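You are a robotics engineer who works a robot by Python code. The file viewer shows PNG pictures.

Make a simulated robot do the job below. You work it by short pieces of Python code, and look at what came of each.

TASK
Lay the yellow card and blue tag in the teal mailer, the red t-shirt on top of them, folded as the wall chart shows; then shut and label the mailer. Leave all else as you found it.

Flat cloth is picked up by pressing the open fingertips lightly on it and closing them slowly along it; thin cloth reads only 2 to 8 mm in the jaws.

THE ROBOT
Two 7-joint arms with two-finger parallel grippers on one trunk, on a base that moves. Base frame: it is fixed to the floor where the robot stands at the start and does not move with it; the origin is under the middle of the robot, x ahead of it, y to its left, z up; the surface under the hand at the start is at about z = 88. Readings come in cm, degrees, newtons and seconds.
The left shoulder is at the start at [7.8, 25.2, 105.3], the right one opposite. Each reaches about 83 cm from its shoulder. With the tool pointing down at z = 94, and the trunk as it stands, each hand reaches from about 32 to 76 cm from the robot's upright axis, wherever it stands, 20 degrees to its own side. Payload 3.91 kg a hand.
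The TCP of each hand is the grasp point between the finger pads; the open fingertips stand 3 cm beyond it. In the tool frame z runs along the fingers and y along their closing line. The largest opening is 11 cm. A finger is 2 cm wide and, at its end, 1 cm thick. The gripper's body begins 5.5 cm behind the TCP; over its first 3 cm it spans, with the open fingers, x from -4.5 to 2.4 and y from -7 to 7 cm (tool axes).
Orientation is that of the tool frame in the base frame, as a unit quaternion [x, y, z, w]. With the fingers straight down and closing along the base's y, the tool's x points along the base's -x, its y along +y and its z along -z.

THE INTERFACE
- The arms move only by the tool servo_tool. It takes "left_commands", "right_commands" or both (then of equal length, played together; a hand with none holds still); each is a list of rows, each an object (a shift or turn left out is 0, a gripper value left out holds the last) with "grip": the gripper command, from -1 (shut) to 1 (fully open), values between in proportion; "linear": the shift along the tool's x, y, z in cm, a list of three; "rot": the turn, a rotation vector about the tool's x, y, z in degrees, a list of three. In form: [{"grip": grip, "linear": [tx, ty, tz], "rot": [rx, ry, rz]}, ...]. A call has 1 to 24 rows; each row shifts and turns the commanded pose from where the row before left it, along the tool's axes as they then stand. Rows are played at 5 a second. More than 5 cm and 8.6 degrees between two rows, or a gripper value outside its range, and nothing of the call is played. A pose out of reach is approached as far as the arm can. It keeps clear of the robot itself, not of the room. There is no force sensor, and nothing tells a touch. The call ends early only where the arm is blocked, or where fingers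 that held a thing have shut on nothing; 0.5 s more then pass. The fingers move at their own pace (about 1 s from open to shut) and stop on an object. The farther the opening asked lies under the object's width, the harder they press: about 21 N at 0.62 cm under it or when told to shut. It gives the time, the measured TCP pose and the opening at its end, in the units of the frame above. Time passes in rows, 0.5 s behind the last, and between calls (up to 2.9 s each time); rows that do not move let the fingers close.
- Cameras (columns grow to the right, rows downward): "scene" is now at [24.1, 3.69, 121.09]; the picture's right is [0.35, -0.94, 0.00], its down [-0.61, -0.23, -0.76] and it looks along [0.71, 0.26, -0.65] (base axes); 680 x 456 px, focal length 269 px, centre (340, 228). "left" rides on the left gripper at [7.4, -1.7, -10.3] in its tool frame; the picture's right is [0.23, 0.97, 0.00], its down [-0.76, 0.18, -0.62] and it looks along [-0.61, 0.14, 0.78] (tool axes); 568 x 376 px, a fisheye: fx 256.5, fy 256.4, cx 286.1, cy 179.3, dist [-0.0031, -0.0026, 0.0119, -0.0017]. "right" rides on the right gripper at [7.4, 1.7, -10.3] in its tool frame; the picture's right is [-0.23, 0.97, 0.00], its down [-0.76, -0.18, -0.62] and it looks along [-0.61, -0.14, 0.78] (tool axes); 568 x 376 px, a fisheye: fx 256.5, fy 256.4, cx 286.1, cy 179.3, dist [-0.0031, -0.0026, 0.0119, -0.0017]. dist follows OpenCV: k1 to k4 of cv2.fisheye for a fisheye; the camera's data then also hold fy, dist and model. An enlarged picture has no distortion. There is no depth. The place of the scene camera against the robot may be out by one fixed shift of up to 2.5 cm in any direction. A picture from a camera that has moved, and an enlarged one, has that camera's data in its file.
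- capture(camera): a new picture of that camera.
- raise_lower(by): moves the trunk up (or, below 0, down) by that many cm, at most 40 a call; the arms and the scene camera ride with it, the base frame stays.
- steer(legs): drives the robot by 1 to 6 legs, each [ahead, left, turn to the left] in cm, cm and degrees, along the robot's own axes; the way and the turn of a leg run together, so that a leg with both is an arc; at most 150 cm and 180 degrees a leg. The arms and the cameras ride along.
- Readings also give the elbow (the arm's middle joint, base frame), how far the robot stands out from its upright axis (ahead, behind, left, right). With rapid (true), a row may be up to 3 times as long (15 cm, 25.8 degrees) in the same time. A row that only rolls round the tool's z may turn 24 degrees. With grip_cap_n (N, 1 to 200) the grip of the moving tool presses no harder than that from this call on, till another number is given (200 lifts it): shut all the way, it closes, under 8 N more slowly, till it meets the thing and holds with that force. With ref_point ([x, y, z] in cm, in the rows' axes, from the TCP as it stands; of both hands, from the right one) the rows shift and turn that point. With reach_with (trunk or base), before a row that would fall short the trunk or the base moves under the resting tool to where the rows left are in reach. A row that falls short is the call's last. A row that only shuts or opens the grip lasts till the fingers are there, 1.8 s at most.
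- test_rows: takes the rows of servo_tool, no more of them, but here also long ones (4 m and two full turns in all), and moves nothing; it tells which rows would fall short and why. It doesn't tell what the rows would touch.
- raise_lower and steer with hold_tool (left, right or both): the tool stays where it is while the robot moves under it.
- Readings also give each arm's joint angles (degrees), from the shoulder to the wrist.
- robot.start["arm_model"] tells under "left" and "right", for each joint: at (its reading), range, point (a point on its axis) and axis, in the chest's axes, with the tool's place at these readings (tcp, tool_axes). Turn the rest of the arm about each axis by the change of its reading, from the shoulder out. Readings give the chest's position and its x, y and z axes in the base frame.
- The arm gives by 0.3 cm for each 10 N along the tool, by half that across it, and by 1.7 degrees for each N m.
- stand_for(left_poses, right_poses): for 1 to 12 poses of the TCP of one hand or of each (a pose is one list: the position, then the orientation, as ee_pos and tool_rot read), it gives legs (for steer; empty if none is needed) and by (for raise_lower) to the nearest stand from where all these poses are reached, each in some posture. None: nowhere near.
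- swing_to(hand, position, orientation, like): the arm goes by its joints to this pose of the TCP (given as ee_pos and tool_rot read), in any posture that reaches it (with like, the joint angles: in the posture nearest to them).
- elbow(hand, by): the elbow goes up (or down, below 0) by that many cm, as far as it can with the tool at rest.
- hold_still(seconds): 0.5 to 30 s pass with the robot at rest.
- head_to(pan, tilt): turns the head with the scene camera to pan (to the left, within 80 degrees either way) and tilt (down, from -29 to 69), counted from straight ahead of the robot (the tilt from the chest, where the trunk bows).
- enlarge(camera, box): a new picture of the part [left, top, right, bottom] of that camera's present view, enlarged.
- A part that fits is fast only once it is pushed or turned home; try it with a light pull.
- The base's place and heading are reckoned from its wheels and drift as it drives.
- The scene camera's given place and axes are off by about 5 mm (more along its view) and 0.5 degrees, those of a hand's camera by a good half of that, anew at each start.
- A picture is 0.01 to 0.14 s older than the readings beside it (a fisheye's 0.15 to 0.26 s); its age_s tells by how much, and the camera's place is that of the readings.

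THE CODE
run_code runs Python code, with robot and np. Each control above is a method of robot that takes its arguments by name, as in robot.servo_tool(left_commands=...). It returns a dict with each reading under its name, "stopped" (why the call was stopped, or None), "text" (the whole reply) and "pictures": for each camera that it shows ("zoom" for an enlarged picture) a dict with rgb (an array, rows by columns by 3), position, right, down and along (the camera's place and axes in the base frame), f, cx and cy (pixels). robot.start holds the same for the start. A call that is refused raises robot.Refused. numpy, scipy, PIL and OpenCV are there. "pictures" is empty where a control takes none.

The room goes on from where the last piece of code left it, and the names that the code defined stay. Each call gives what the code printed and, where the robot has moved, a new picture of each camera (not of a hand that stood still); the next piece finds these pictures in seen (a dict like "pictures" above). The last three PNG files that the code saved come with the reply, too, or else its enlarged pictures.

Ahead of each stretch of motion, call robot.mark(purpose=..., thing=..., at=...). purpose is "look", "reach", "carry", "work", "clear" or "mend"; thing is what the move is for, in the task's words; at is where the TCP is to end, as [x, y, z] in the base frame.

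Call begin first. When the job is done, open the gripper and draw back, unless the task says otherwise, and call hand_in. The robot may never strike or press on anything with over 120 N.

Request:
begin()

```text
The code runs in /workdir/runs/start0.
time_s: 0.0
left_ee_pos: [42.32, 33.44, 108.9]
left_tool_rot: [0.002, 1.0, -0.001, -0.002]
left_grip_width: 11.0
left_joint angles: [14.2, 127.0, 39.4, 109.0, 128.2, -92.1, 38.2]
left_elbow: [16.88, 50.6, 125.01]
right_ee_pos: [41.92, -10.8, 112.45]
right_tool_rot: [-0.001, 1.0, 0.003, 0.003]
right_grip_width: 11.0
right_joint angles: [142.9, 26.7, -67.5, 101.5, -64.0, 115.2, -95.8]
right_elbow: [36.5, -37.69, 117.01]
trunk travel left (down, up): [-31.5, 19.9]
robot x, y, heading: [-0.25, 0.07, -0.2]
stands out: [48.0, 31.0, 59.0, 45.0]
chest position: [6.17, -0.0, 106.37]
chest axes: [[0.8405, 0.0, -0.5417], [0.0, 1.0, 0.0], [0.5417, 0.0, 0.8405]]
head pan, tilt: [20.3, 40.5]
at 0 s; pictures: scene, right, left
```

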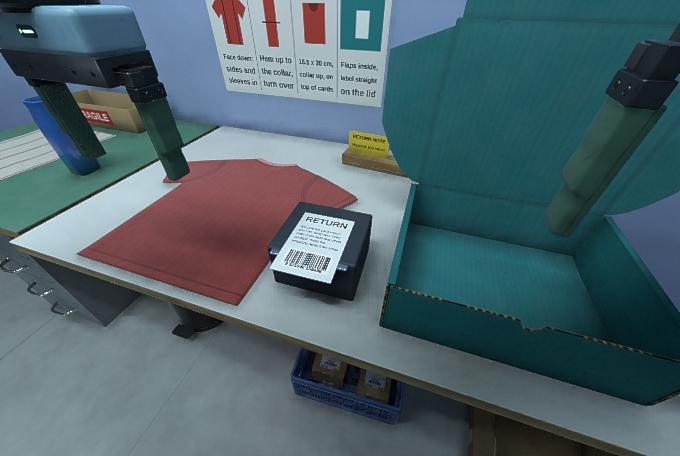

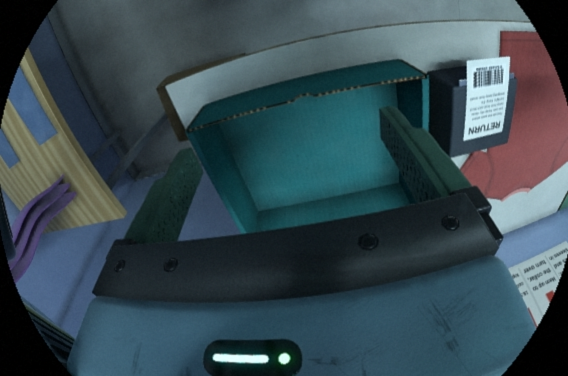

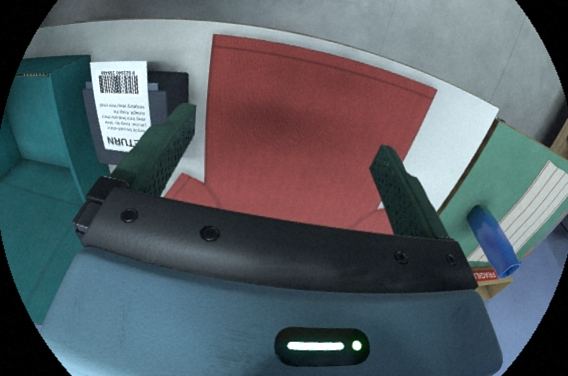

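```python
import numpy as np, cv2, json
from PIL import Image
S=robot.start
print(S.keys())
for k,v in S['pictures'].items():
    print(k,{a:(b if a!='rgb' else b.shape) for a,b in v.items()})
print(S['arm_model'])
def save(p,name):
    Image.fromarray(np.asarray(p['rgb']).astype(np.uint8)).save(name)
r=robot.enlarge(camera='scene',box=[200,0,400,120])
r=robot.enlarge(camera='scene',box=[320,100,440,190])
r=robot.enlarge(camera='scene',box=[360,0,680,420])
print(r['text'])
```

```text
dict_keys(['stopped', 'text', 'time_s', 'left_ee_pos', 'left_tool_rot', 'left_grip_width', 'left_joint angles', 'left_elbow', 'right_ee_pos', 'right_tool_rot', 'right_grip_width', 'right_joint angles', 'right_elbow', 'trunk travel left (down, up)', 'robot x, y, heading', 'stands out', 'chest position', 'chest axes', 'head pan, tilt', 'pictures', 'arm_model'])
scene {'position': array([ 24.1 ,   3.69, 121.09]), 'right': array([ 0.3471, -0.9378,  0.    ]), 'down': array([-0.6096, -0.2256, -0.76  ]), 'along': array([ 0.7127,  0.2638, -0.65  ]), 'f': 269.2, 'cx': 340.0, 'cy': 228.0, 'age_s': 0.044, 'rgb': (456, 680, 3)}
right {'position': array([ 34.52,  -9.14, 122.59]), 'right': array([0.2271, 0.9739, 0.0076]), 'down': array([ 0.7561, -0.1812,  0.6289]), 'along': array([ 0.6137, -0.1371, -0.7775]), 'f': 256.5, 'cx': 286.1, 'cy': 179.3, 'fy': 256.4, 'dist': array([-0.0031, -0.0026,  0.0119, -0.0017]), 'model': 'fisheye', 'age_s': 0.247, 'rgb': (376, 568, 3)}
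left {'position': array([ 35.09,  31.73, 119.3 ]), 'right': array([-0.2211,  0.9752, -0.0016]), 'down': array([0.764 , 0.1742, 0.6212]), 'along': array([ 0.6061,  0.1361, -0.7837]), 'f': 256.5, 'cx': 286.1, 'cy': 179.3, 'fy': 256.4, 'dist': array([-0.0031, -0.0026,  0.0119, -0.0017]), 'model': 'fisheye', 'age_s': 0.163, 'rgb': (376, 568, 3)}
{'left': {'at': [14.18, 127.0, 39.38, 108.96, 128.24, -92.12, 38.17], 'range': [[-66.0, 170.0], [-23.0, 147.0], [-147.0, 147.0], [2.0, 144.0], [-164.0, 164.0], [-115.0, 115.0], [-172.0, 172.0]], 'point': [[2.0, 18.2, 0.0], [2.0, 25.2, 0.0], [0.53, 33.17, 5.83], [-1.03, 50.63, 21.46], [5.45, 46.43, 28.24], [18.8, 33.46, 37.73], [21.76, 33.45, 33.09]], 'axis': [[0.0, -1.0, 0.0], [0.9695, 0.0, 0.245], [0.1474, -0.7987, -0.5834], [0.7663, 0.4652, -0.4431], [-0.6393, 0.6206, -0.4541], [-0.5244, -0.7837, -0.3329], [-0.5384, 0.0024, 0.8427]], 'slides': [False, False, False, False, False, False, False], 'tcp': [29.03, 33.42, 21.72], 'tool_axes': [[-0.8427, 0.004, -0.5384], [0.0046, 1.0, 0.0001], [0.5384, -0.0024, -0.8427]]}, 'right': {'at': [142.89, 26.68, -67.5, 101.48, -64.04, 115.16, -95.78], 'range': [[-66.0, 170.0], [-23.0, 147.0], [-147.0, 147.0], [2.0, 144.0], [-164.0, 164.0], [-115.0, 115.0], [-172.0, 172.0]], 'point': [[2.0, -18.2, 0.0], [2.0, -25.2, 0.0], [7.38, -29.68, 7.11], [19.78, -37.67, 25.4], [19.74, -29.66, 31.85], [16.38, -10.9, 40.38], [19.39, -10.87, 35.78]], 'axis': [[0.0, -1.0, 0.0], [0.7975, 0.0, -0.6033], [0.5391, -0.4491, 0.7126], [-0.8405, -0.342, 0.4204], [-0.1611, 0.8983, 0.4087], [-0.833, 0.0982, -0.5444], [0.5475, 0.0055, -0.8368]], 'slides': [False, False, False, False, False, False, False], 'tcp': [26.78, -10.79, 24.48], 'tool_axes': [[-0.8368, -0.0024, -0.5476], [-0.0051, 1.0, 0.0033], [0.5475, 0.0055, -0.8368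]]}}
1.09 times; it has an f, cx and cy of its own
at 0 s; pictures: 002_zoom.png, 003_zoom.png, 004_zoom.png
```

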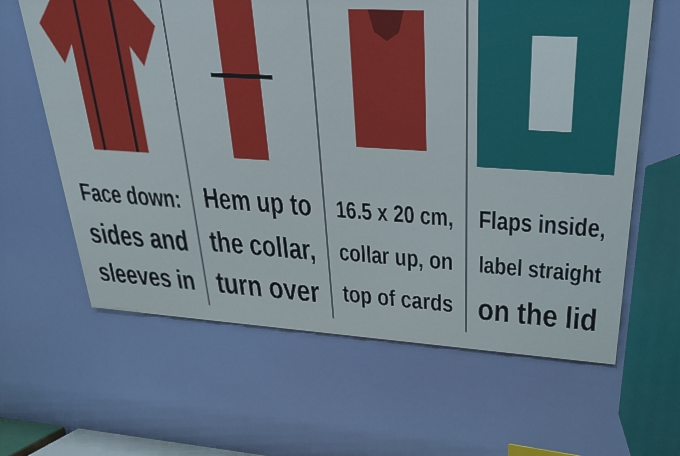

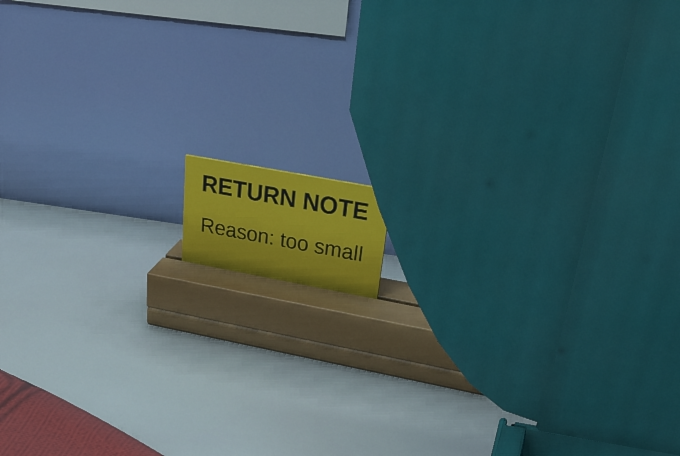

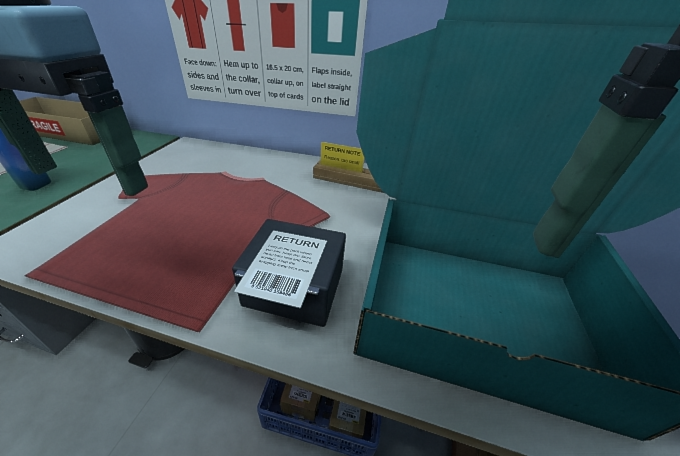

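```python
robot.mark(purpose='look',thing='wall chart and teal mailer',at=[42.3,33.4,108.9])
r=robot.head_to(pan=5,tilt=15)
print(r['text'])
P1=robot.capture(camera='scene')['pictures']['scene']
save(P1,'a.png')
r=robot.enlarge(camera='scene',box=[80,20,320,250])
save(r['pictures']['zoom'],'b.png')
```

```text
time_s: 1.3
left_ee_pos: [42.32, 33.44, 108.9]
left_tool_rot: [0.002, 1.0, -0.001, -0.002]
left_grip_width: 11.0
left_joint angles: [14.2, 127.0, 39.4, 109.0, 128.2, -92.1, 38.2]
left_elbow: [16.88, 50.6, 125.01]
right_ee_pos: [41.92, -10.8, 112.45]
right_tool_rot: [-0.001, 1.0, 0.003, 0.003]
right_grip_width: 11.0
right_joint angles: [142.9, 26.7, -67.5, 101.5, -64.0, 115.2, -95.8]
right_elbow: [36.5, -37.69, 117.01]
trunk travel left (down, up): [-31.5, 19.9]
robot x, y, heading: [-0.25, 0.07, -0.2]
stands out: [48.0, 31.0, 59.0, 45.0]
chest position: [6.17, -0.0, 106.37]
chest axes: [[0.8405, 0.0, -0.5417], [0.0, 1.0, 0.0], [0.5417, 0.0, 0.8405]]
head pan, tilt: [4.9, 15.0]
at 1 s; pictures: scene, a.png, b.png
```

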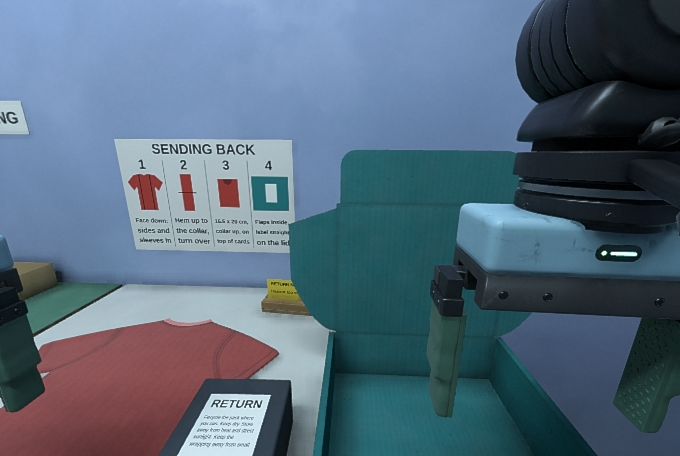

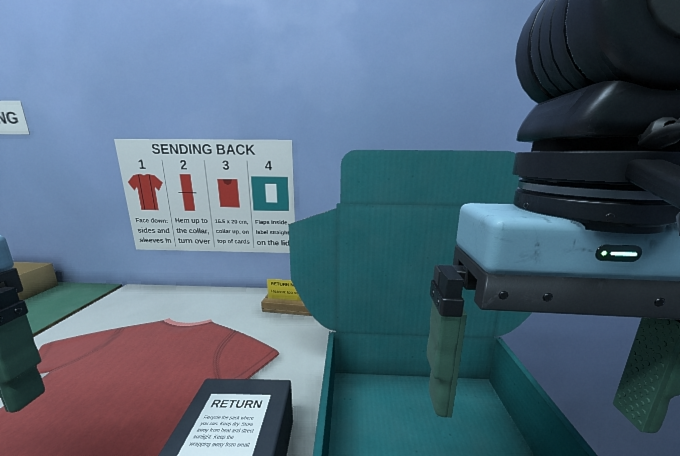

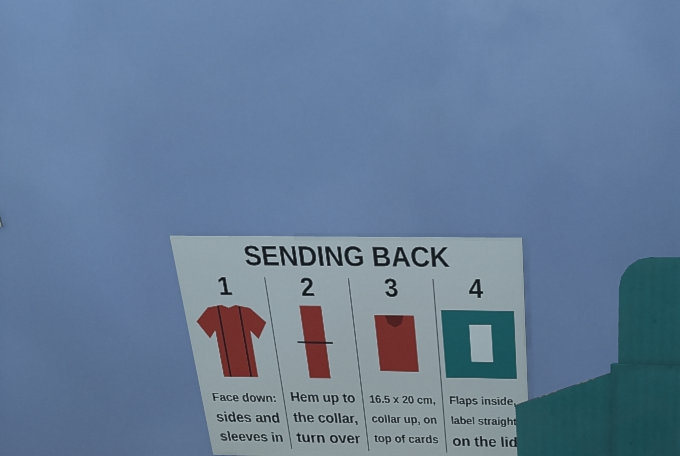

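```python
Z1=robot.enlarge(camera='scene',box=[120,135,300,255])['pictures']['zoom']
Z2=robot.enlarge(camera='scene',box=[130,290,290,390])['pictures']['zoom']
Z3=robot.enlarge(camera='scene',box=[250,260,350,350])['pictures']['zoom']
print({a:b for a,b in P1.items() if a!='rgb'})
```

```text
{'position': array([ 26.18,   1.03, 126.23]), 'right': array([ 0.0857, -0.9963,  0.    ]), 'down': array([-0.2587, -0.0223, -0.9657]), 'along': array([ 0.9621,  0.0828, -0.2596]), 'f': 269.2, 'cx': 340.0, 'cy': 228.0, 'age_s': 0.04}
at 1 s; pictures: 009_zoom.png, 010_zoom.png, 011_zoom.png
```

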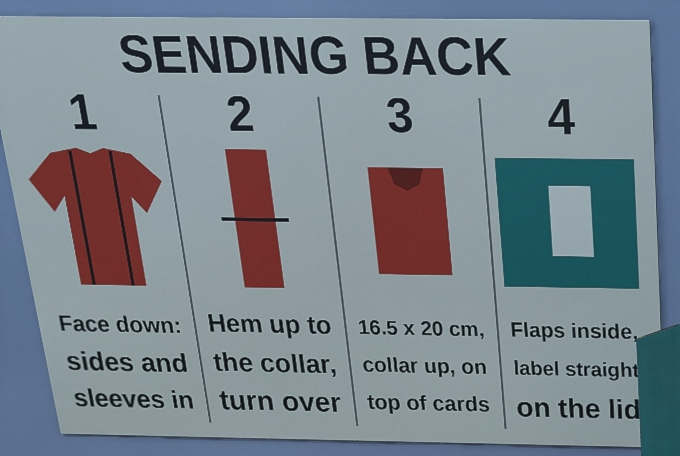

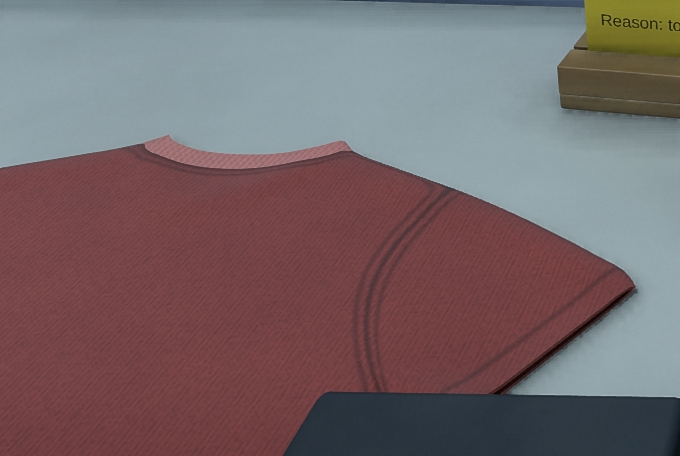

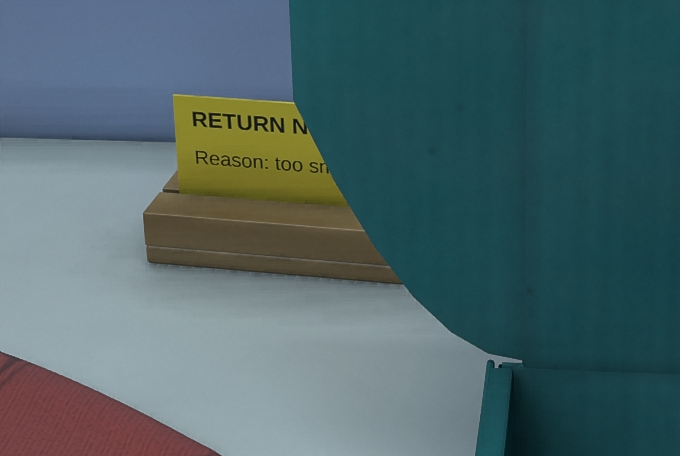

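```python
from scipy.spatial.transform import Rotation as R, Slerp
def ray(p,u,v):
    if p.get('model')=='fisheye':
        K=np.array([[p['f'],0,p['cx']],[0,p['fy'],p['cy']],[0,0,1.]])
        xd=(u-p['cx'])/p['f']; yd=(v-p['cy'])/p['fy']; rd=np.hypot(xd,yd)
        k=p['dist']; th=rd
        for _ in range(20):
            th=rd/(1+k[0]*th**2+k[1]*th**4+k[2]*th**6+k[3]*th**8)
        s=np.sin(th)/max(rd,1e-9)
        c=np.array([xd*s,yd*s,np.cos(th)])
    else:
        c=np.array([(u-p['cx'])/p['f'],(v-p['cy'])/p['f'],1.])
    d=c[0]*np.array(p['right'])+c[1]*np.array(p['down'])+c[2]*np.array(p['along'])
    return np.array(p['position'],float),d/np.linalg.norm(d)
def onz(p,u,v,z):
    o,d=ray(p,u,v); return o+d*(z-o[2])/d[2]
def onx(p,u,v,x):
    o,d=ray(p,u,v); return o+d*(x-o[0])/d[0]
def ony(p,u,v,y):
    o,d=ray(p,u,v); return o+d*(y-o[1])/d[1]
def tri(*obs):
    A=np.zeros((3,3));b=np.zeros(3);rs=[]
    for p,u,v in obs:
        o,d=ray(p,u,v);M=np.eye(3)-np.outer(d,d);A+=M;b+=M@o;rs.append((o,M))
    X=np.linalg.solve(A,b)
    return X.round(2),[round(float(np.linalg.norm(M@(X-o))),2) for o,M in rs]
def proj(p,X):
    d=np.array(X,float)-p['position'];c=np.array([d@p['right'],d@p['down'],d@p['along']])
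    if p.get('model')=='fisheye':
        r=np.hypot(c[0],c[1]);th=np.arctan2(r,c[2]);k=p['dist']
        td=th*(1+k[0]*th**2+k[1]*th**4+k[2]*th**6+k[3]*th**8)
        return np.array([p['cx']+p['f']*td*c[0]/r,p['cy']+p['fy']*td*c[1]/r])
    return np.array([p['cx']+p['f']*c[0]/c[2],p['cy']+p['f']*c[1]/c[2]])
np.set_printoptions(suppress=True,precision=2)
S0=S['pictures']['scene'];L0=S['pictures']['left'];R0=S['pictures']['right']
def up(p,name,box=None,k=2):
    im=Image.fromarray(np.asarray(p['rgb']).astype(np.uint8))
    if box: im=im.crop(box)
    im.resize((im.width*k,im.height*k),Image.LANCZOS).save(name)
up(S0,'a.png');up(L0,'b.png');up(R0,'c.png')
print(tri((S0,238,305),(L0,213,34)))
print(tri((S0,78,254),(L0,437,90)))
print(tri((S0,238,305),(L0,213,34),(R0,499,31)))
```

```text
(array([39.37, 24.16, 89.01]), [0.22, 0.22])
(array([38.26, 53.03, 89.97]), [0.64, 0.64])
(array([39.78, 24.13, 88.43]), [0.56, 0.24, 0.55])
at 1 s; pictures: a.png, b.png, c.png
```

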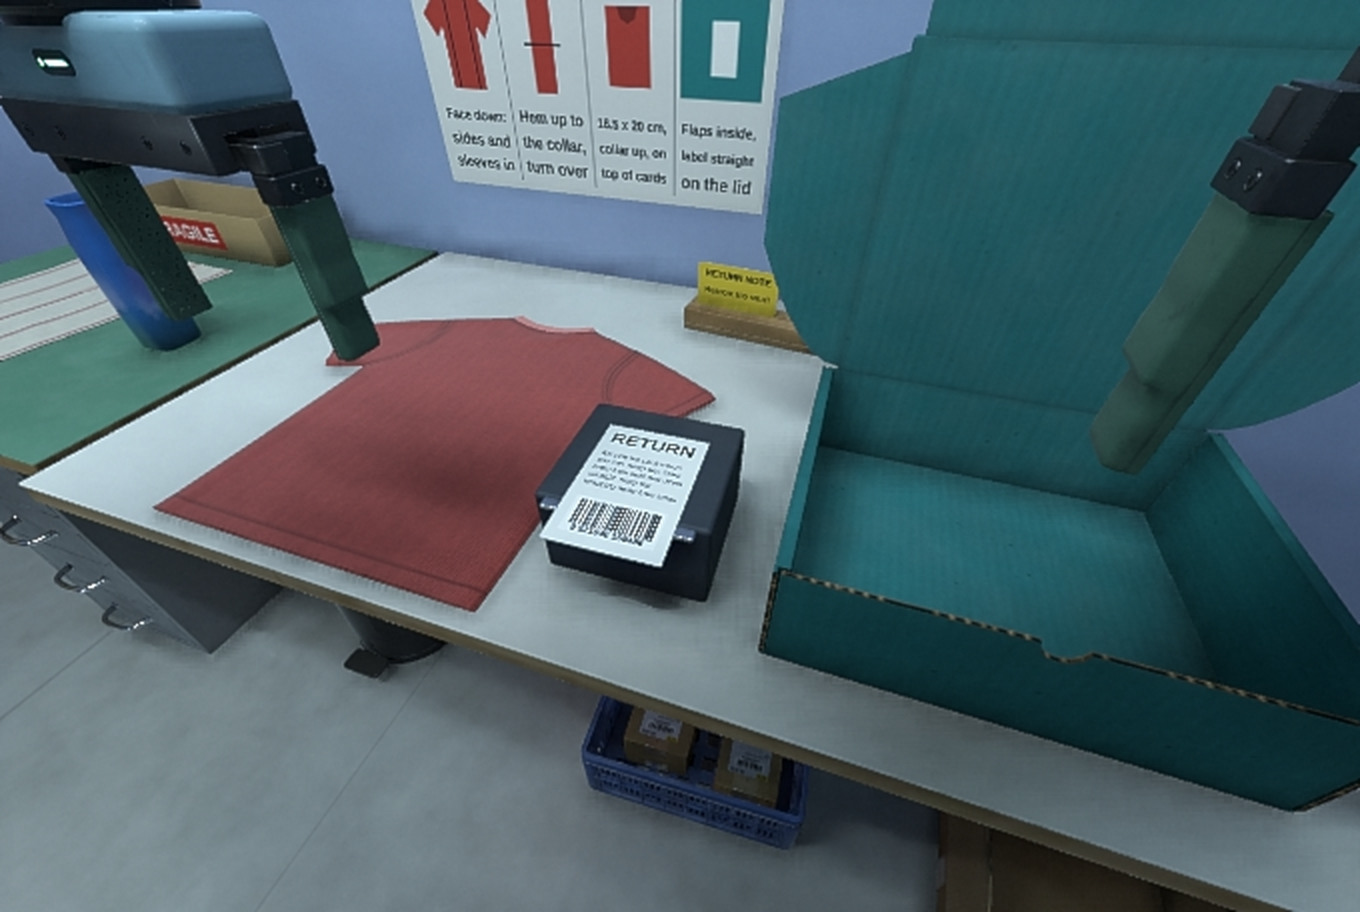

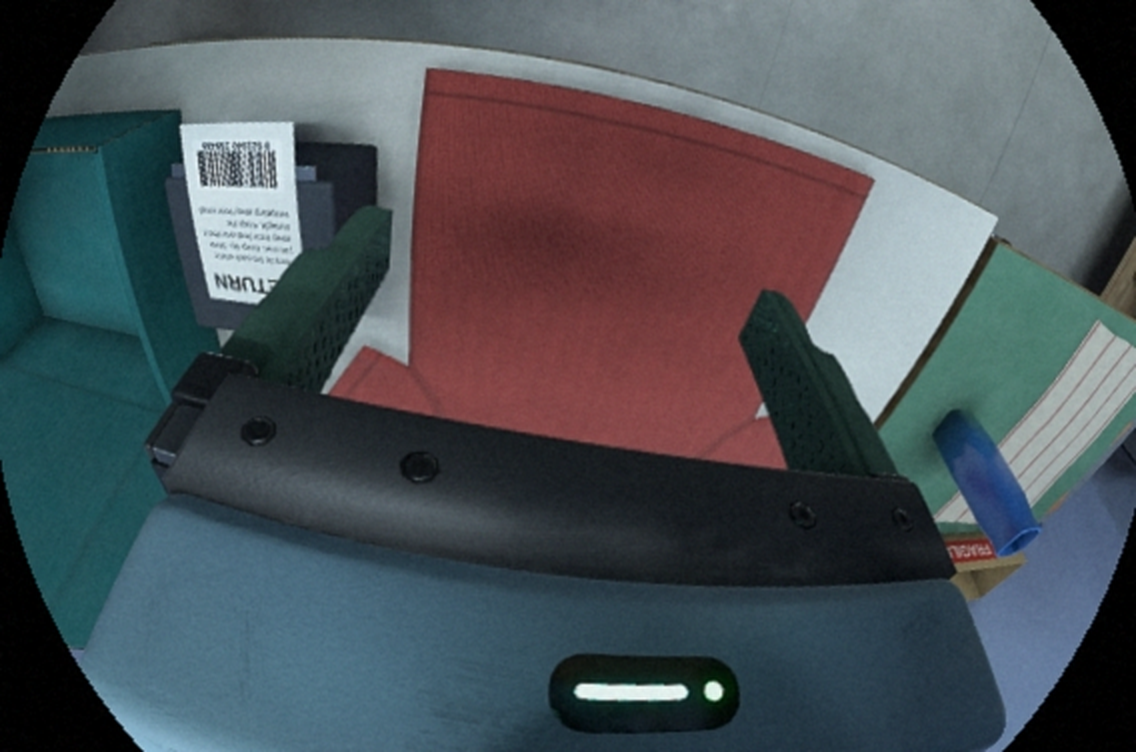

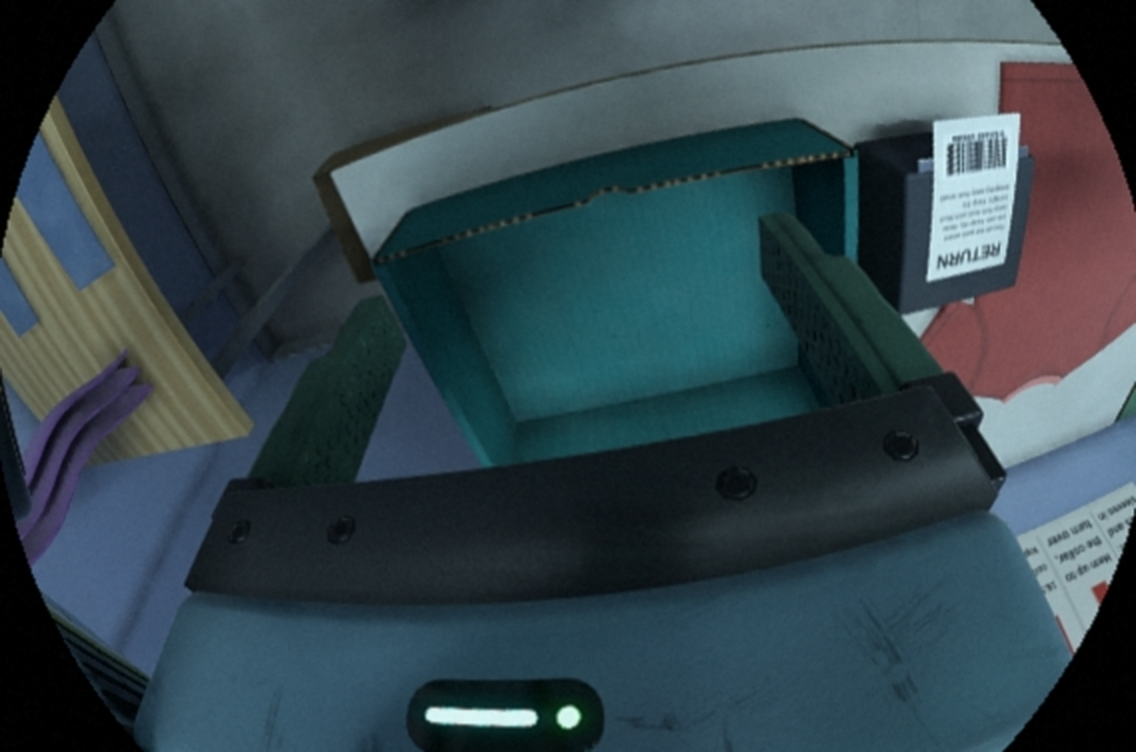

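```python
from scipy.optimize import least_squares
h=lambda a:(a[0]/2-0.25,a[1]/2-0.25)
C={'labFL':dict(S=(541,539),L=(295,122),R=(1019,113)),
'labFR':dict(S=(662,567),L=(180,125),R=(933,121)),
'labBR':dict(S=(712,442),L=(209,299),R=(927,281)),
'labBL':dict(S=(611,423),R=(1005,265)),
'hemR':dict(S=(475,611),L=(427,68),R=(1001,62)),
'hemL':dict(S=(154,508),L=(874,180)),
'boxFLb':dict(S=(760,651),L=(180,111),R=(800,118)),
'boxFLt':dict(S=(778,570),L=(103,148),R=(857,150)),
'boxFRb':dict(S=(1297,809),R=(410,210)),
'boxinBR':dict(S=(1144,511),R=(517,422)),
'tabFL':dict(S=(20,484),L=(997,216)),
'slvR':dict(S=(716,400),),
}
C.pop('slvR')
cams=dict(S=S0,L=L0,R=R0)
for n,c in C.items():
    print(n,tri(*[(cams[k],*h(v)) for k,v in c.items()]), tri(*[(cams[k],*h(v)) for k,v in c.items() if k!='S']) if len(c)==3 else '')
def adj(p,dx,dr):
    q=dict(p);Rm=R.from_rotvec(np.radians(dr)).as_matrix()
    q['position']=np.array(p['position'])+dx
    for k in('right','down','along'):q[k]=Rm@np.array(p[k])
    return q
names=list(C)
X0=np.array([tri(*[(cams[k],*h(v)) for k,v in C[n].items()])[0] for n in names])
def res(x):
    cs={k:adj(cams[k],x[6*i:6*i+3],x[6*i+3:6*i+6]) for i,k in enumerate('SLR')}
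    X=x[18:].reshape(-1,3);o=[]
    for n,Xi in zip(names,X):
        for k,v in C[n].items(): o+=list((proj(cs[k],Xi)-h(v))/0.7)
    o+=list(x[:3]/1.5)+list(x[3:6]/0.5)+list(x[6:9]/0.35)+list(x[9:12]/0.4)+list(x[12:15]/0.35)+list(x[15:18]/0.4)
    return np.array(o)
s=least_squares(res,np.r_[np.zeros(18),X0.ravel()])
print(s.x[:18].reshape(6,3),s.cost)
for n,X in zip(names,s.x[18:].reshape(-1,3)):print(n,X)
```

```text
labFL (array([42.  , 19.25, 95.62]), [0.32, 0.19, 0.42]) (array([42.12, 19.11, 95.67]), [0.28, 0.28])
labFR (array([42.5 , 11.47, 95.61]), [0.22, 0.22, 0.37]) (array([42.57, 11.36, 95.65]), [0.28, 0.28])
labBR (array([53.94, 12.09, 96.02]), [0.16, 0.37, 0.39]) (array([53.98, 11.97, 95.98]), [0.37, 0.37])
labBL (array([54.85, 21.09, 94.97]), [0.12, 0.12]) 
hemR (array([39.69, 24.19, 88.58]), [0.54, 0.22, 0.54]) (array([39.9 , 23.97, 88.56]), [0.29, 0.29])
hemL (array([38.15, 52.79, 90.26]), [0.69, 0.69]) 
boxFLb (array([43.74,  5.17, 88.18]), [0.26, 0.26, 0.48]) (array([43.82,  5.12, 88.3 ]), [0.36, 0.36])
boxFLt (array([43.79,  5.19, 96.44]), [0.09, 0.29, 0.3]) (array([43.79,  5.26, 96.45]), [0.29, 0.29])
boxFRb (array([ 45.1 , -24.06,  87.61]), [0.32, 0.32]) 
boxinBR (array([ 68.79, -22.72,  87.13]), [0.25, 0.25]) 
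tabFL (array([36.18, 65.37, 90.41]), [0.87, 0.87]) 
[[ 0.6   0.23 -0.92]
 [-0.36 -0.38 -0.44]
 [ 0.02  0.02  0.29]
 [ 0.01 -0.13  0.26]
 [-0.05 -0.03 -0.24]
 [-0.04  0.39  0.04]] 6.1178008509098385
labFL [42.1  18.93 95.47]
labFR [42.54 11.22 95.61]
labBR [54.   11.9  95.88]
labBL [53.8  19.84 95.73]
hemR [39.84 23.92 88.4 ]
hemL [39.01 54.04 88.52]
boxFLb [43.78  5.04 88.28]
boxFLt [43.78  5.04 96.51]
boxFRb [ 44.93 -23.67  87.85]
boxinBR [ 67.75 -22.26  87.71]
tabFL [37.   67.27 88.6 ]
at 1 s; pictures: none, as the robot has not moved
```

```python
ontab={'hemR':0.3,'hemL':0.3,'boxFLb':0,'boxFRb':0,'boxinBR':0.3,'tabFL':0}
def res2(x):
    o=list(res(x[:-1]));X=x[18:-1].reshape(-1,3)
    for n,Xi in zip(names,X):
        if n in ontab:o.append((Xi[2]-x[-1]-ontab[n])/0.1)
    return np.array(o)
s=least_squares(res2,np.r_[s.x,88.])
print(s.x[:18].reshape(6,3),s.cost,s.x[-1])
for n,X in zip(names,s.x[18:-1].reshape(-1,3)):print(n,X)
cal=s.x[:18].reshape(6,3).copy()
def sc(p): return adj(p,cal[0],cal[1])
def projN(p,X):
    d=X-p['position'];c=np.stack([d@p['right'],d@p['down'],d@p['along']],-1)
    if p.get('model')=='fisheye':
        r=np.hypot(c[...,0],c[...,1])+1e-9;th=np.arctan2(r,c[...,2]);k=p['dist']
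        td=th*(1+k[0]*th**2+k[1]*th**4+k[2]*th**6+k[3]*th**8)
        return p['cx']+p['f']*td*c[...,0]/r,p['cy']+p['fy']*td*c[...,1]/r
    z=np.maximum(c[...,2],1e-3)
    return p['cx']+p['f']*c[...,0]/z,p['cy']+p['f']*c[...,1]/z
def topdown(p,name,z=88.3,xr=(30,100),yr=(-30,75),k=12,grid=5):
    xs=np.arange(xr[1],xr[0],-1/k);ys=np.arange(yr[1],yr[0],-1/k)
    X=np.stack([*np.meshgrid(xs,ys,indexing='ij'),np.full((len(xs),len(ys)),z)],-1)
    u,v=projN(p,X)
    im=cv2.remap(np.asarray(p['rgb']).astype(np.uint8),u.astype(np.float32),v.astype(np.float32),cv2.INTER_CUBIC)
    im=np.ascontiguousarray(im);ov=im.copy()
    for x in range(int(np.ceil(xr[0]/grid)*grid),int(xr[1])+1,grid):
        r=int(round((xr[1]-x)*k));cv2.line(ov,(0,r),(im.shape[1],r),(255,255,0),1);cv2.putText(im,str(x),(2,r-2),0,0.45,(255,255,0),1);cv2.putText(ov,str(x),(2,r-2),0,0.45,(255,255,0),1)
    for y in range(int(np.ceil(yr[0]/grid)*grid),int(yr[1])+1,grid):
        c=int(round((yr[1]-y)*k));cv2.line(ov,(c,0),(c,im.shape[0]),(255,255,0),1);cv2.putText(im,str(y),(c+2,12),0,0.45,(255,255,0),1);cv2.putText(ov,str(y),(c+2,12),0,0.45,(255,255,0),1)
    im=cv2.addWeighted(im,0.7,ov,0.3,0)
    Image.fromarray(im).save(name)
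topdown(sc(S0),'a.png');topdown(sc(P1),'b.png');topdown(adj(L0,cal[2],cal[3]),'c.png')
```

```text
[[ 0.5   0.35 -0.87]
 [-0.53 -0.5  -0.46]
 [ 0.02  0.02  0.28]
 [ 0.06 -0.15  0.26]
 [-0.05 -0.04 -0.23]
 [ 0.02  0.42  0.07]] 7.1523313646496876 88.17454321619772
labFL [42.09 18.97 95.49]
labFR [42.53 11.27 95.61]
labBR [53.99 11.94 95.9 ]
labBL [53.8  19.9  95.75]
hemR [39.82 23.94 88.45]
hemL [39.02 54.09 88.46]
boxFLb [43.8   5.07 88.21]
boxFLt [43.78  5.08 96.5 ]
boxFRb [ 44.79 -23.53  88.17]
boxinBR [ 67.   -21.86  88.46]
tabFL [37.07 67.81 88.19]
at 1 s; pictures: a.png, b.png, c.png
```

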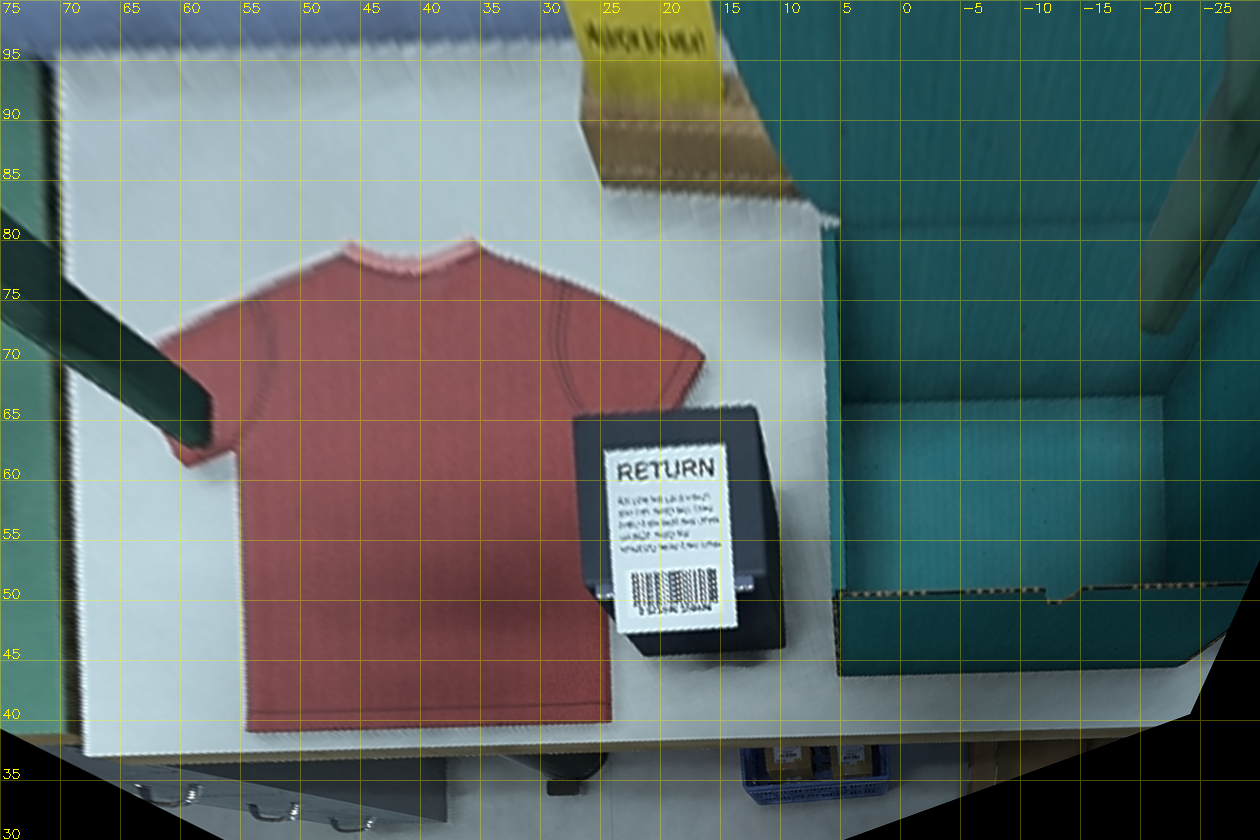

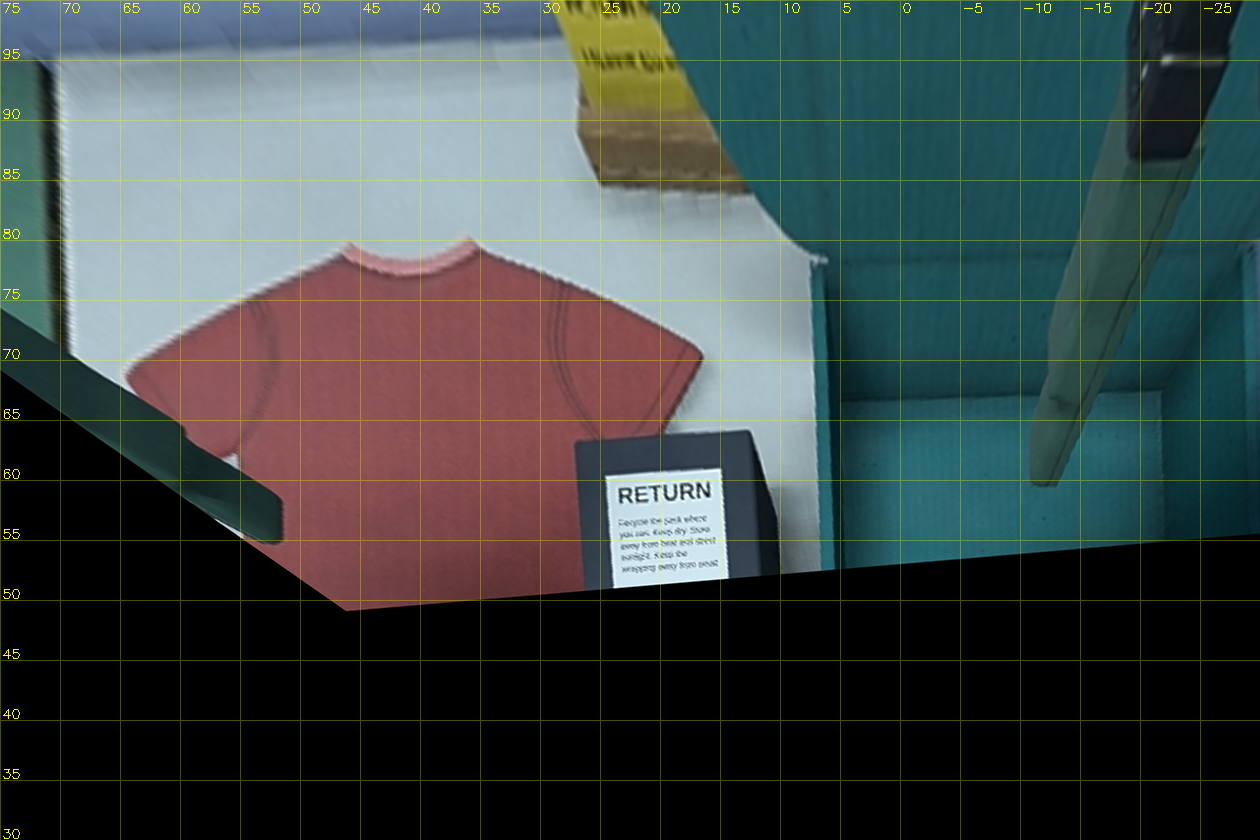

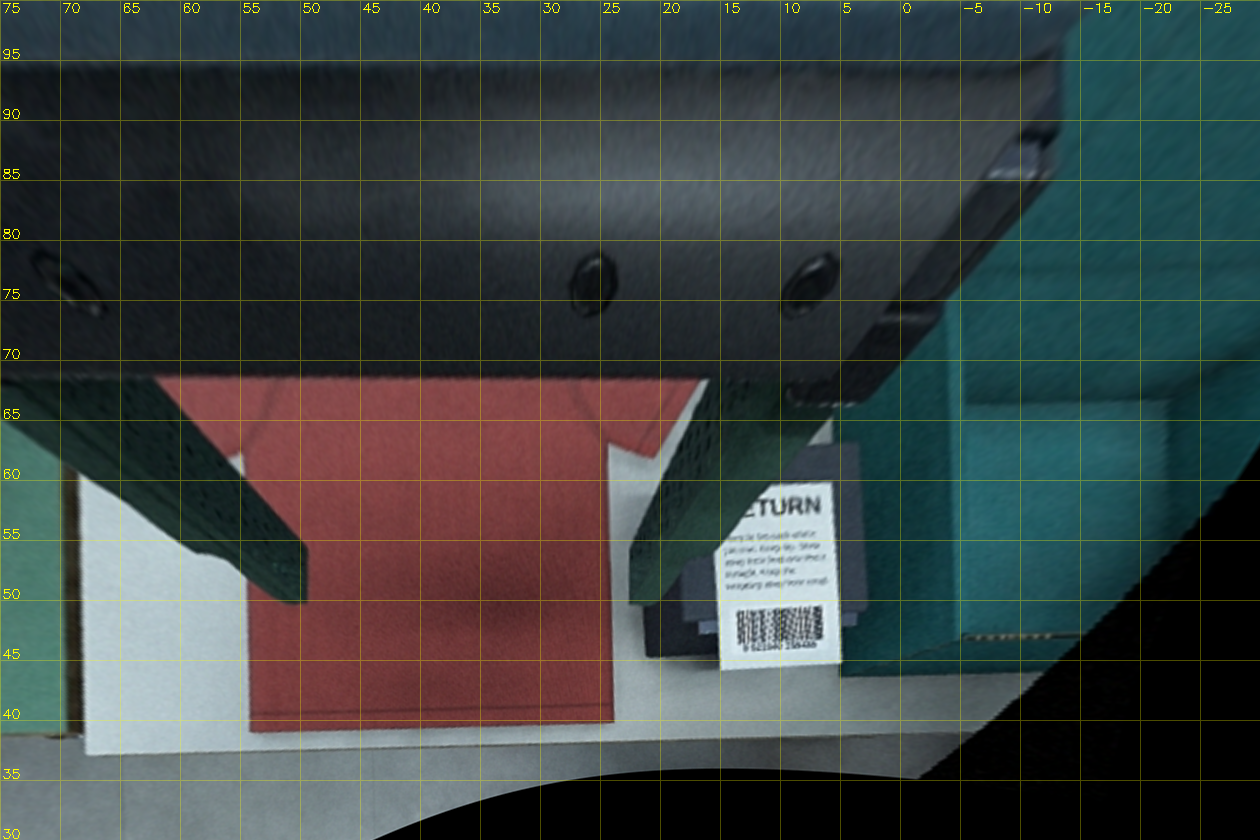

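```python
Za=robot.enlarge(camera='scene',box=[280,140,400,340])['pictures']['zoom']
Zb=robot.enlarge(camera='scene',box=[440,280,600,440])['pictures']['zoom']
Zc=robot.enlarge(camera='left',box=[70,40,210,180])['pictures']['zoom']
s0=sc(S0);p1=sc(P1)
print('lid top left',tri((s0,*h((915,38))),(p1,338,204)))
print('wing outer top',tri((s0,*h((780,98))),(p1,289,225)))
print('hinge left',tri((s0,*h((830,367))),(p1,331,332)))
print('card TL',tri((s0,*h((699,263))),(p1,268,279)))
print('hinge left on z',onz(s0,*h((830,367)),96.5),onz(p1,331,332,96.5),'hinge right',onz(s0,*h((1215,431)),96.5),onz(p1,498,337,96.5))
for y in (4.5,5,5.5):print(ony(p1,338,204,y))
```

```text
lid top left (array([ 65.98,   4.65, 118.75]), [0.02, 0.02])
wing outer top (array([ 64.86,  11.85, 115.61]), [0.02, 0.02])
hinge left (array([65.12,  5.45, 97.46]), [0.16, 0.16])
card TL (array([87.89, 24.15, 95.46]), [0.01, 0.01])
hinge left on z [66.66  5.36 96.5 ] [66.57  5.74 96.5 ] hinge right [ 67.64 -22.55  96.5 ] [ 67.8  -22.34  96.5 ]
[ 63.95   4.5  119.1 ]
[ 69.92   5.   118.09]
[ 75.89   5.5  117.09]
at 1 s; pictures: 012_zoom.png, 013_zoom.png, 014_zoom.png
```

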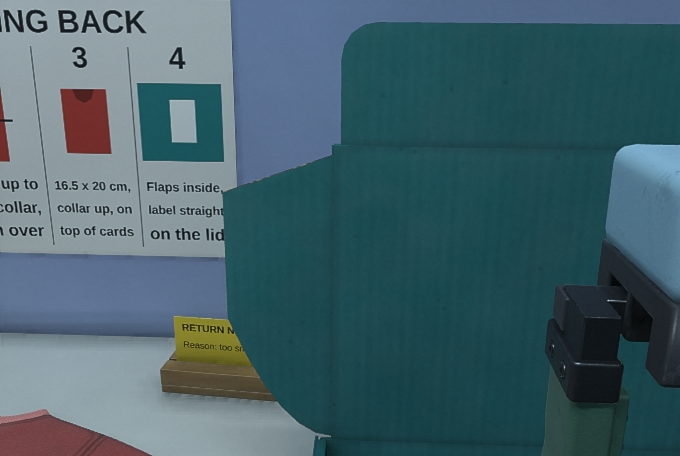

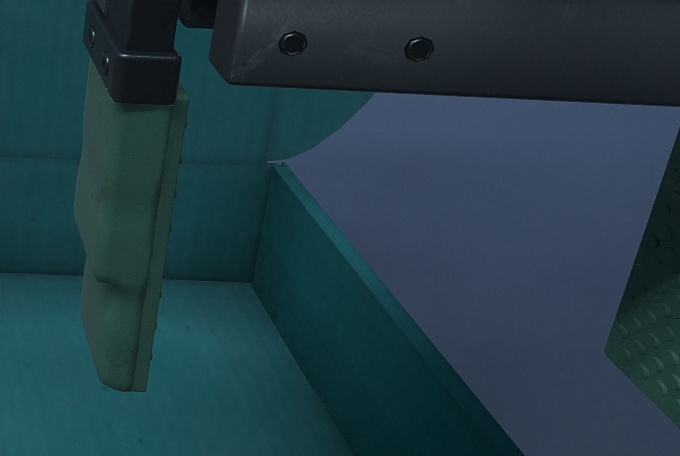

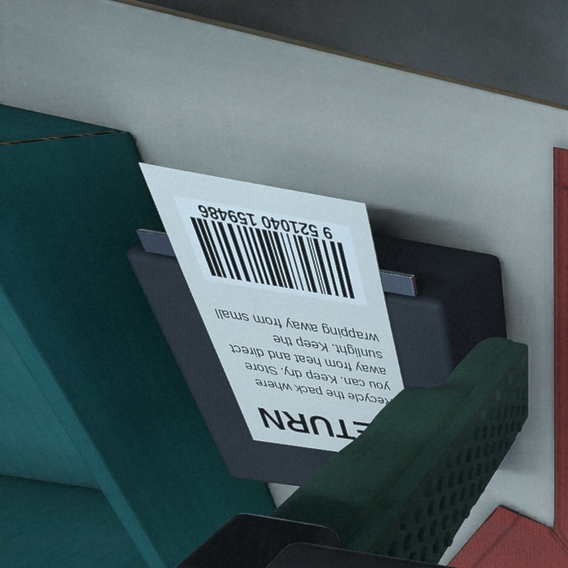

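```python
print('vase base',onz(s0,*h((172,340)),88.2),'vase top',tri((s0,*h((68,202))),(L0,*h((1019,538)))))
print('pedal',onz(s0,*h((365,662)),3),'bin',onz(s0,*h((400,662)),0),'drawers',onz(s0,*h((212,652)),0),'crate',onz(s0,*h((790,846)),0),onz(s0,*h((590,785)),0),'carton',onz(s0,*h((940,900)),0),onz(s0,*h((940,900)),30))
print('rack',onz(s0,*h((685,327)),88.2),onz(s0,*h((810,353)),88.2))
def quat(z,y):
    z=np.array(z,float);z/=np.linalg.norm(z);y=np.array(y,float);y-=z*(y@z);y/=np.linalg.norm(y)
    return R.from_matrix(np.c_[np.cross(y,z),y,z]).as_quat()
for nm,z,y in [('down',[0,0,-1],[1,0,0]),('down2',[0,0,-1],[-1,0,0]),('tilt',[0,-0.5,-0.87],[1,0,0]),('tilt2',[0,-0.5,-0.87],[-1,0,0])]:
    for hand in('left','right'):
        r=robot.stand_for(**{hand+'_poses':[[87.5,20,96,*quat(z,y)],[87.5,9,96,*quat(z,y)]]})
        print(nm,hand,r['text'].replace('\n',' | '))
```

```text
vase base [59.13 81.45 88.2 ] vase top (array([ 54.09,  71.15, 106.34]), [0.39, 0.39])
pedal [60.68 92.95  3.  ] bin [64.45 87.51  0.  ] drawers [ 51.06 131.25   0.  ] crate [59.98 -6.42  0.  ] [56.37 33.31  0.  ] carton [ 61.15 -32.8    0.  ] [ 52.03 -23.61  30.  ]
rack [84.74 24.73 88.2 ] [83.8   8.52 88.2 ]
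down left legs: [[22.5, -7.5, 0.0], [0.0, 0.0, -15.0]] | by: 0.0
down right legs: [[22.5, 22.5, 0.0], [0.0, 0.0, 30.0]] | by: 10.0
down2 left legs: [[22.5, -7.5, 0.0], [0.0, 0.0, -15.0]] | by: 0.0
down2 right legs: [[22.5, 22.5, 0.0], [0.0, 0.0, 30.0]] | by: 10.0
tilt left legs: [[22.5, 0.0, 0.0], [0.0, 0.0, -15.0]] | by: 0.0
tilt right legs: [[15.0, 15.0, 0.0], [0.0, 0.0, 60.0]] | by: 0.0
tilt2 left legs: [[22.5, 0.0, 0.0], [0.0, 0.0, -15.0]] | by: 0.0
tilt2 right legs: [[15.0, 15.0, 0.0], [0.0, 0.0, 60.0]] | by: 0.0
at 1 s; pictures: scene
```

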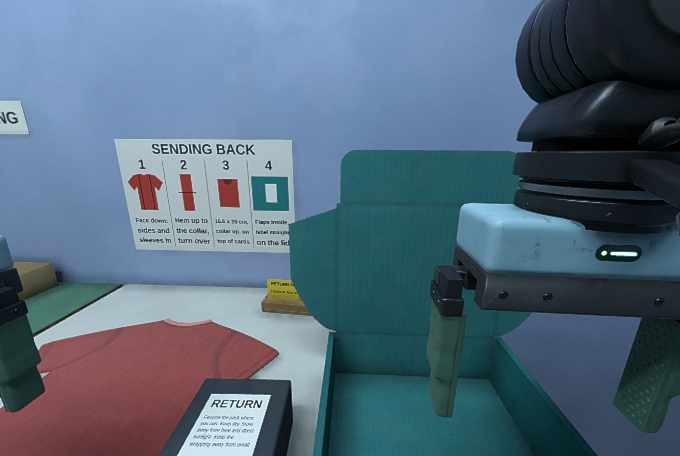

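```python
robot.mark(purpose='look',thing='room for the base at the table',at=[42.3,33.4,108.9])
r=robot.head_to(pan=10,tilt=69)
P2=robot.capture(camera='scene')['pictures']['scene']
print({a:b for a,b in P2.items() if a!='rgb'})
up(P2,'a.png')
```

```text
{'position': array([ 22.07,   1.29, 117.83]), 'right': array([ 0.16, -0.99,  0.  ]), 'down': array([-0.86, -0.14, -0.49]), 'along': array([ 0.49,  0.08, -0.87]), 'f': 269.2, 'cx': 340.0, 'cy': 228.0, 'age_s': 0.033}
at 3 s; pictures: scene, a.png
```

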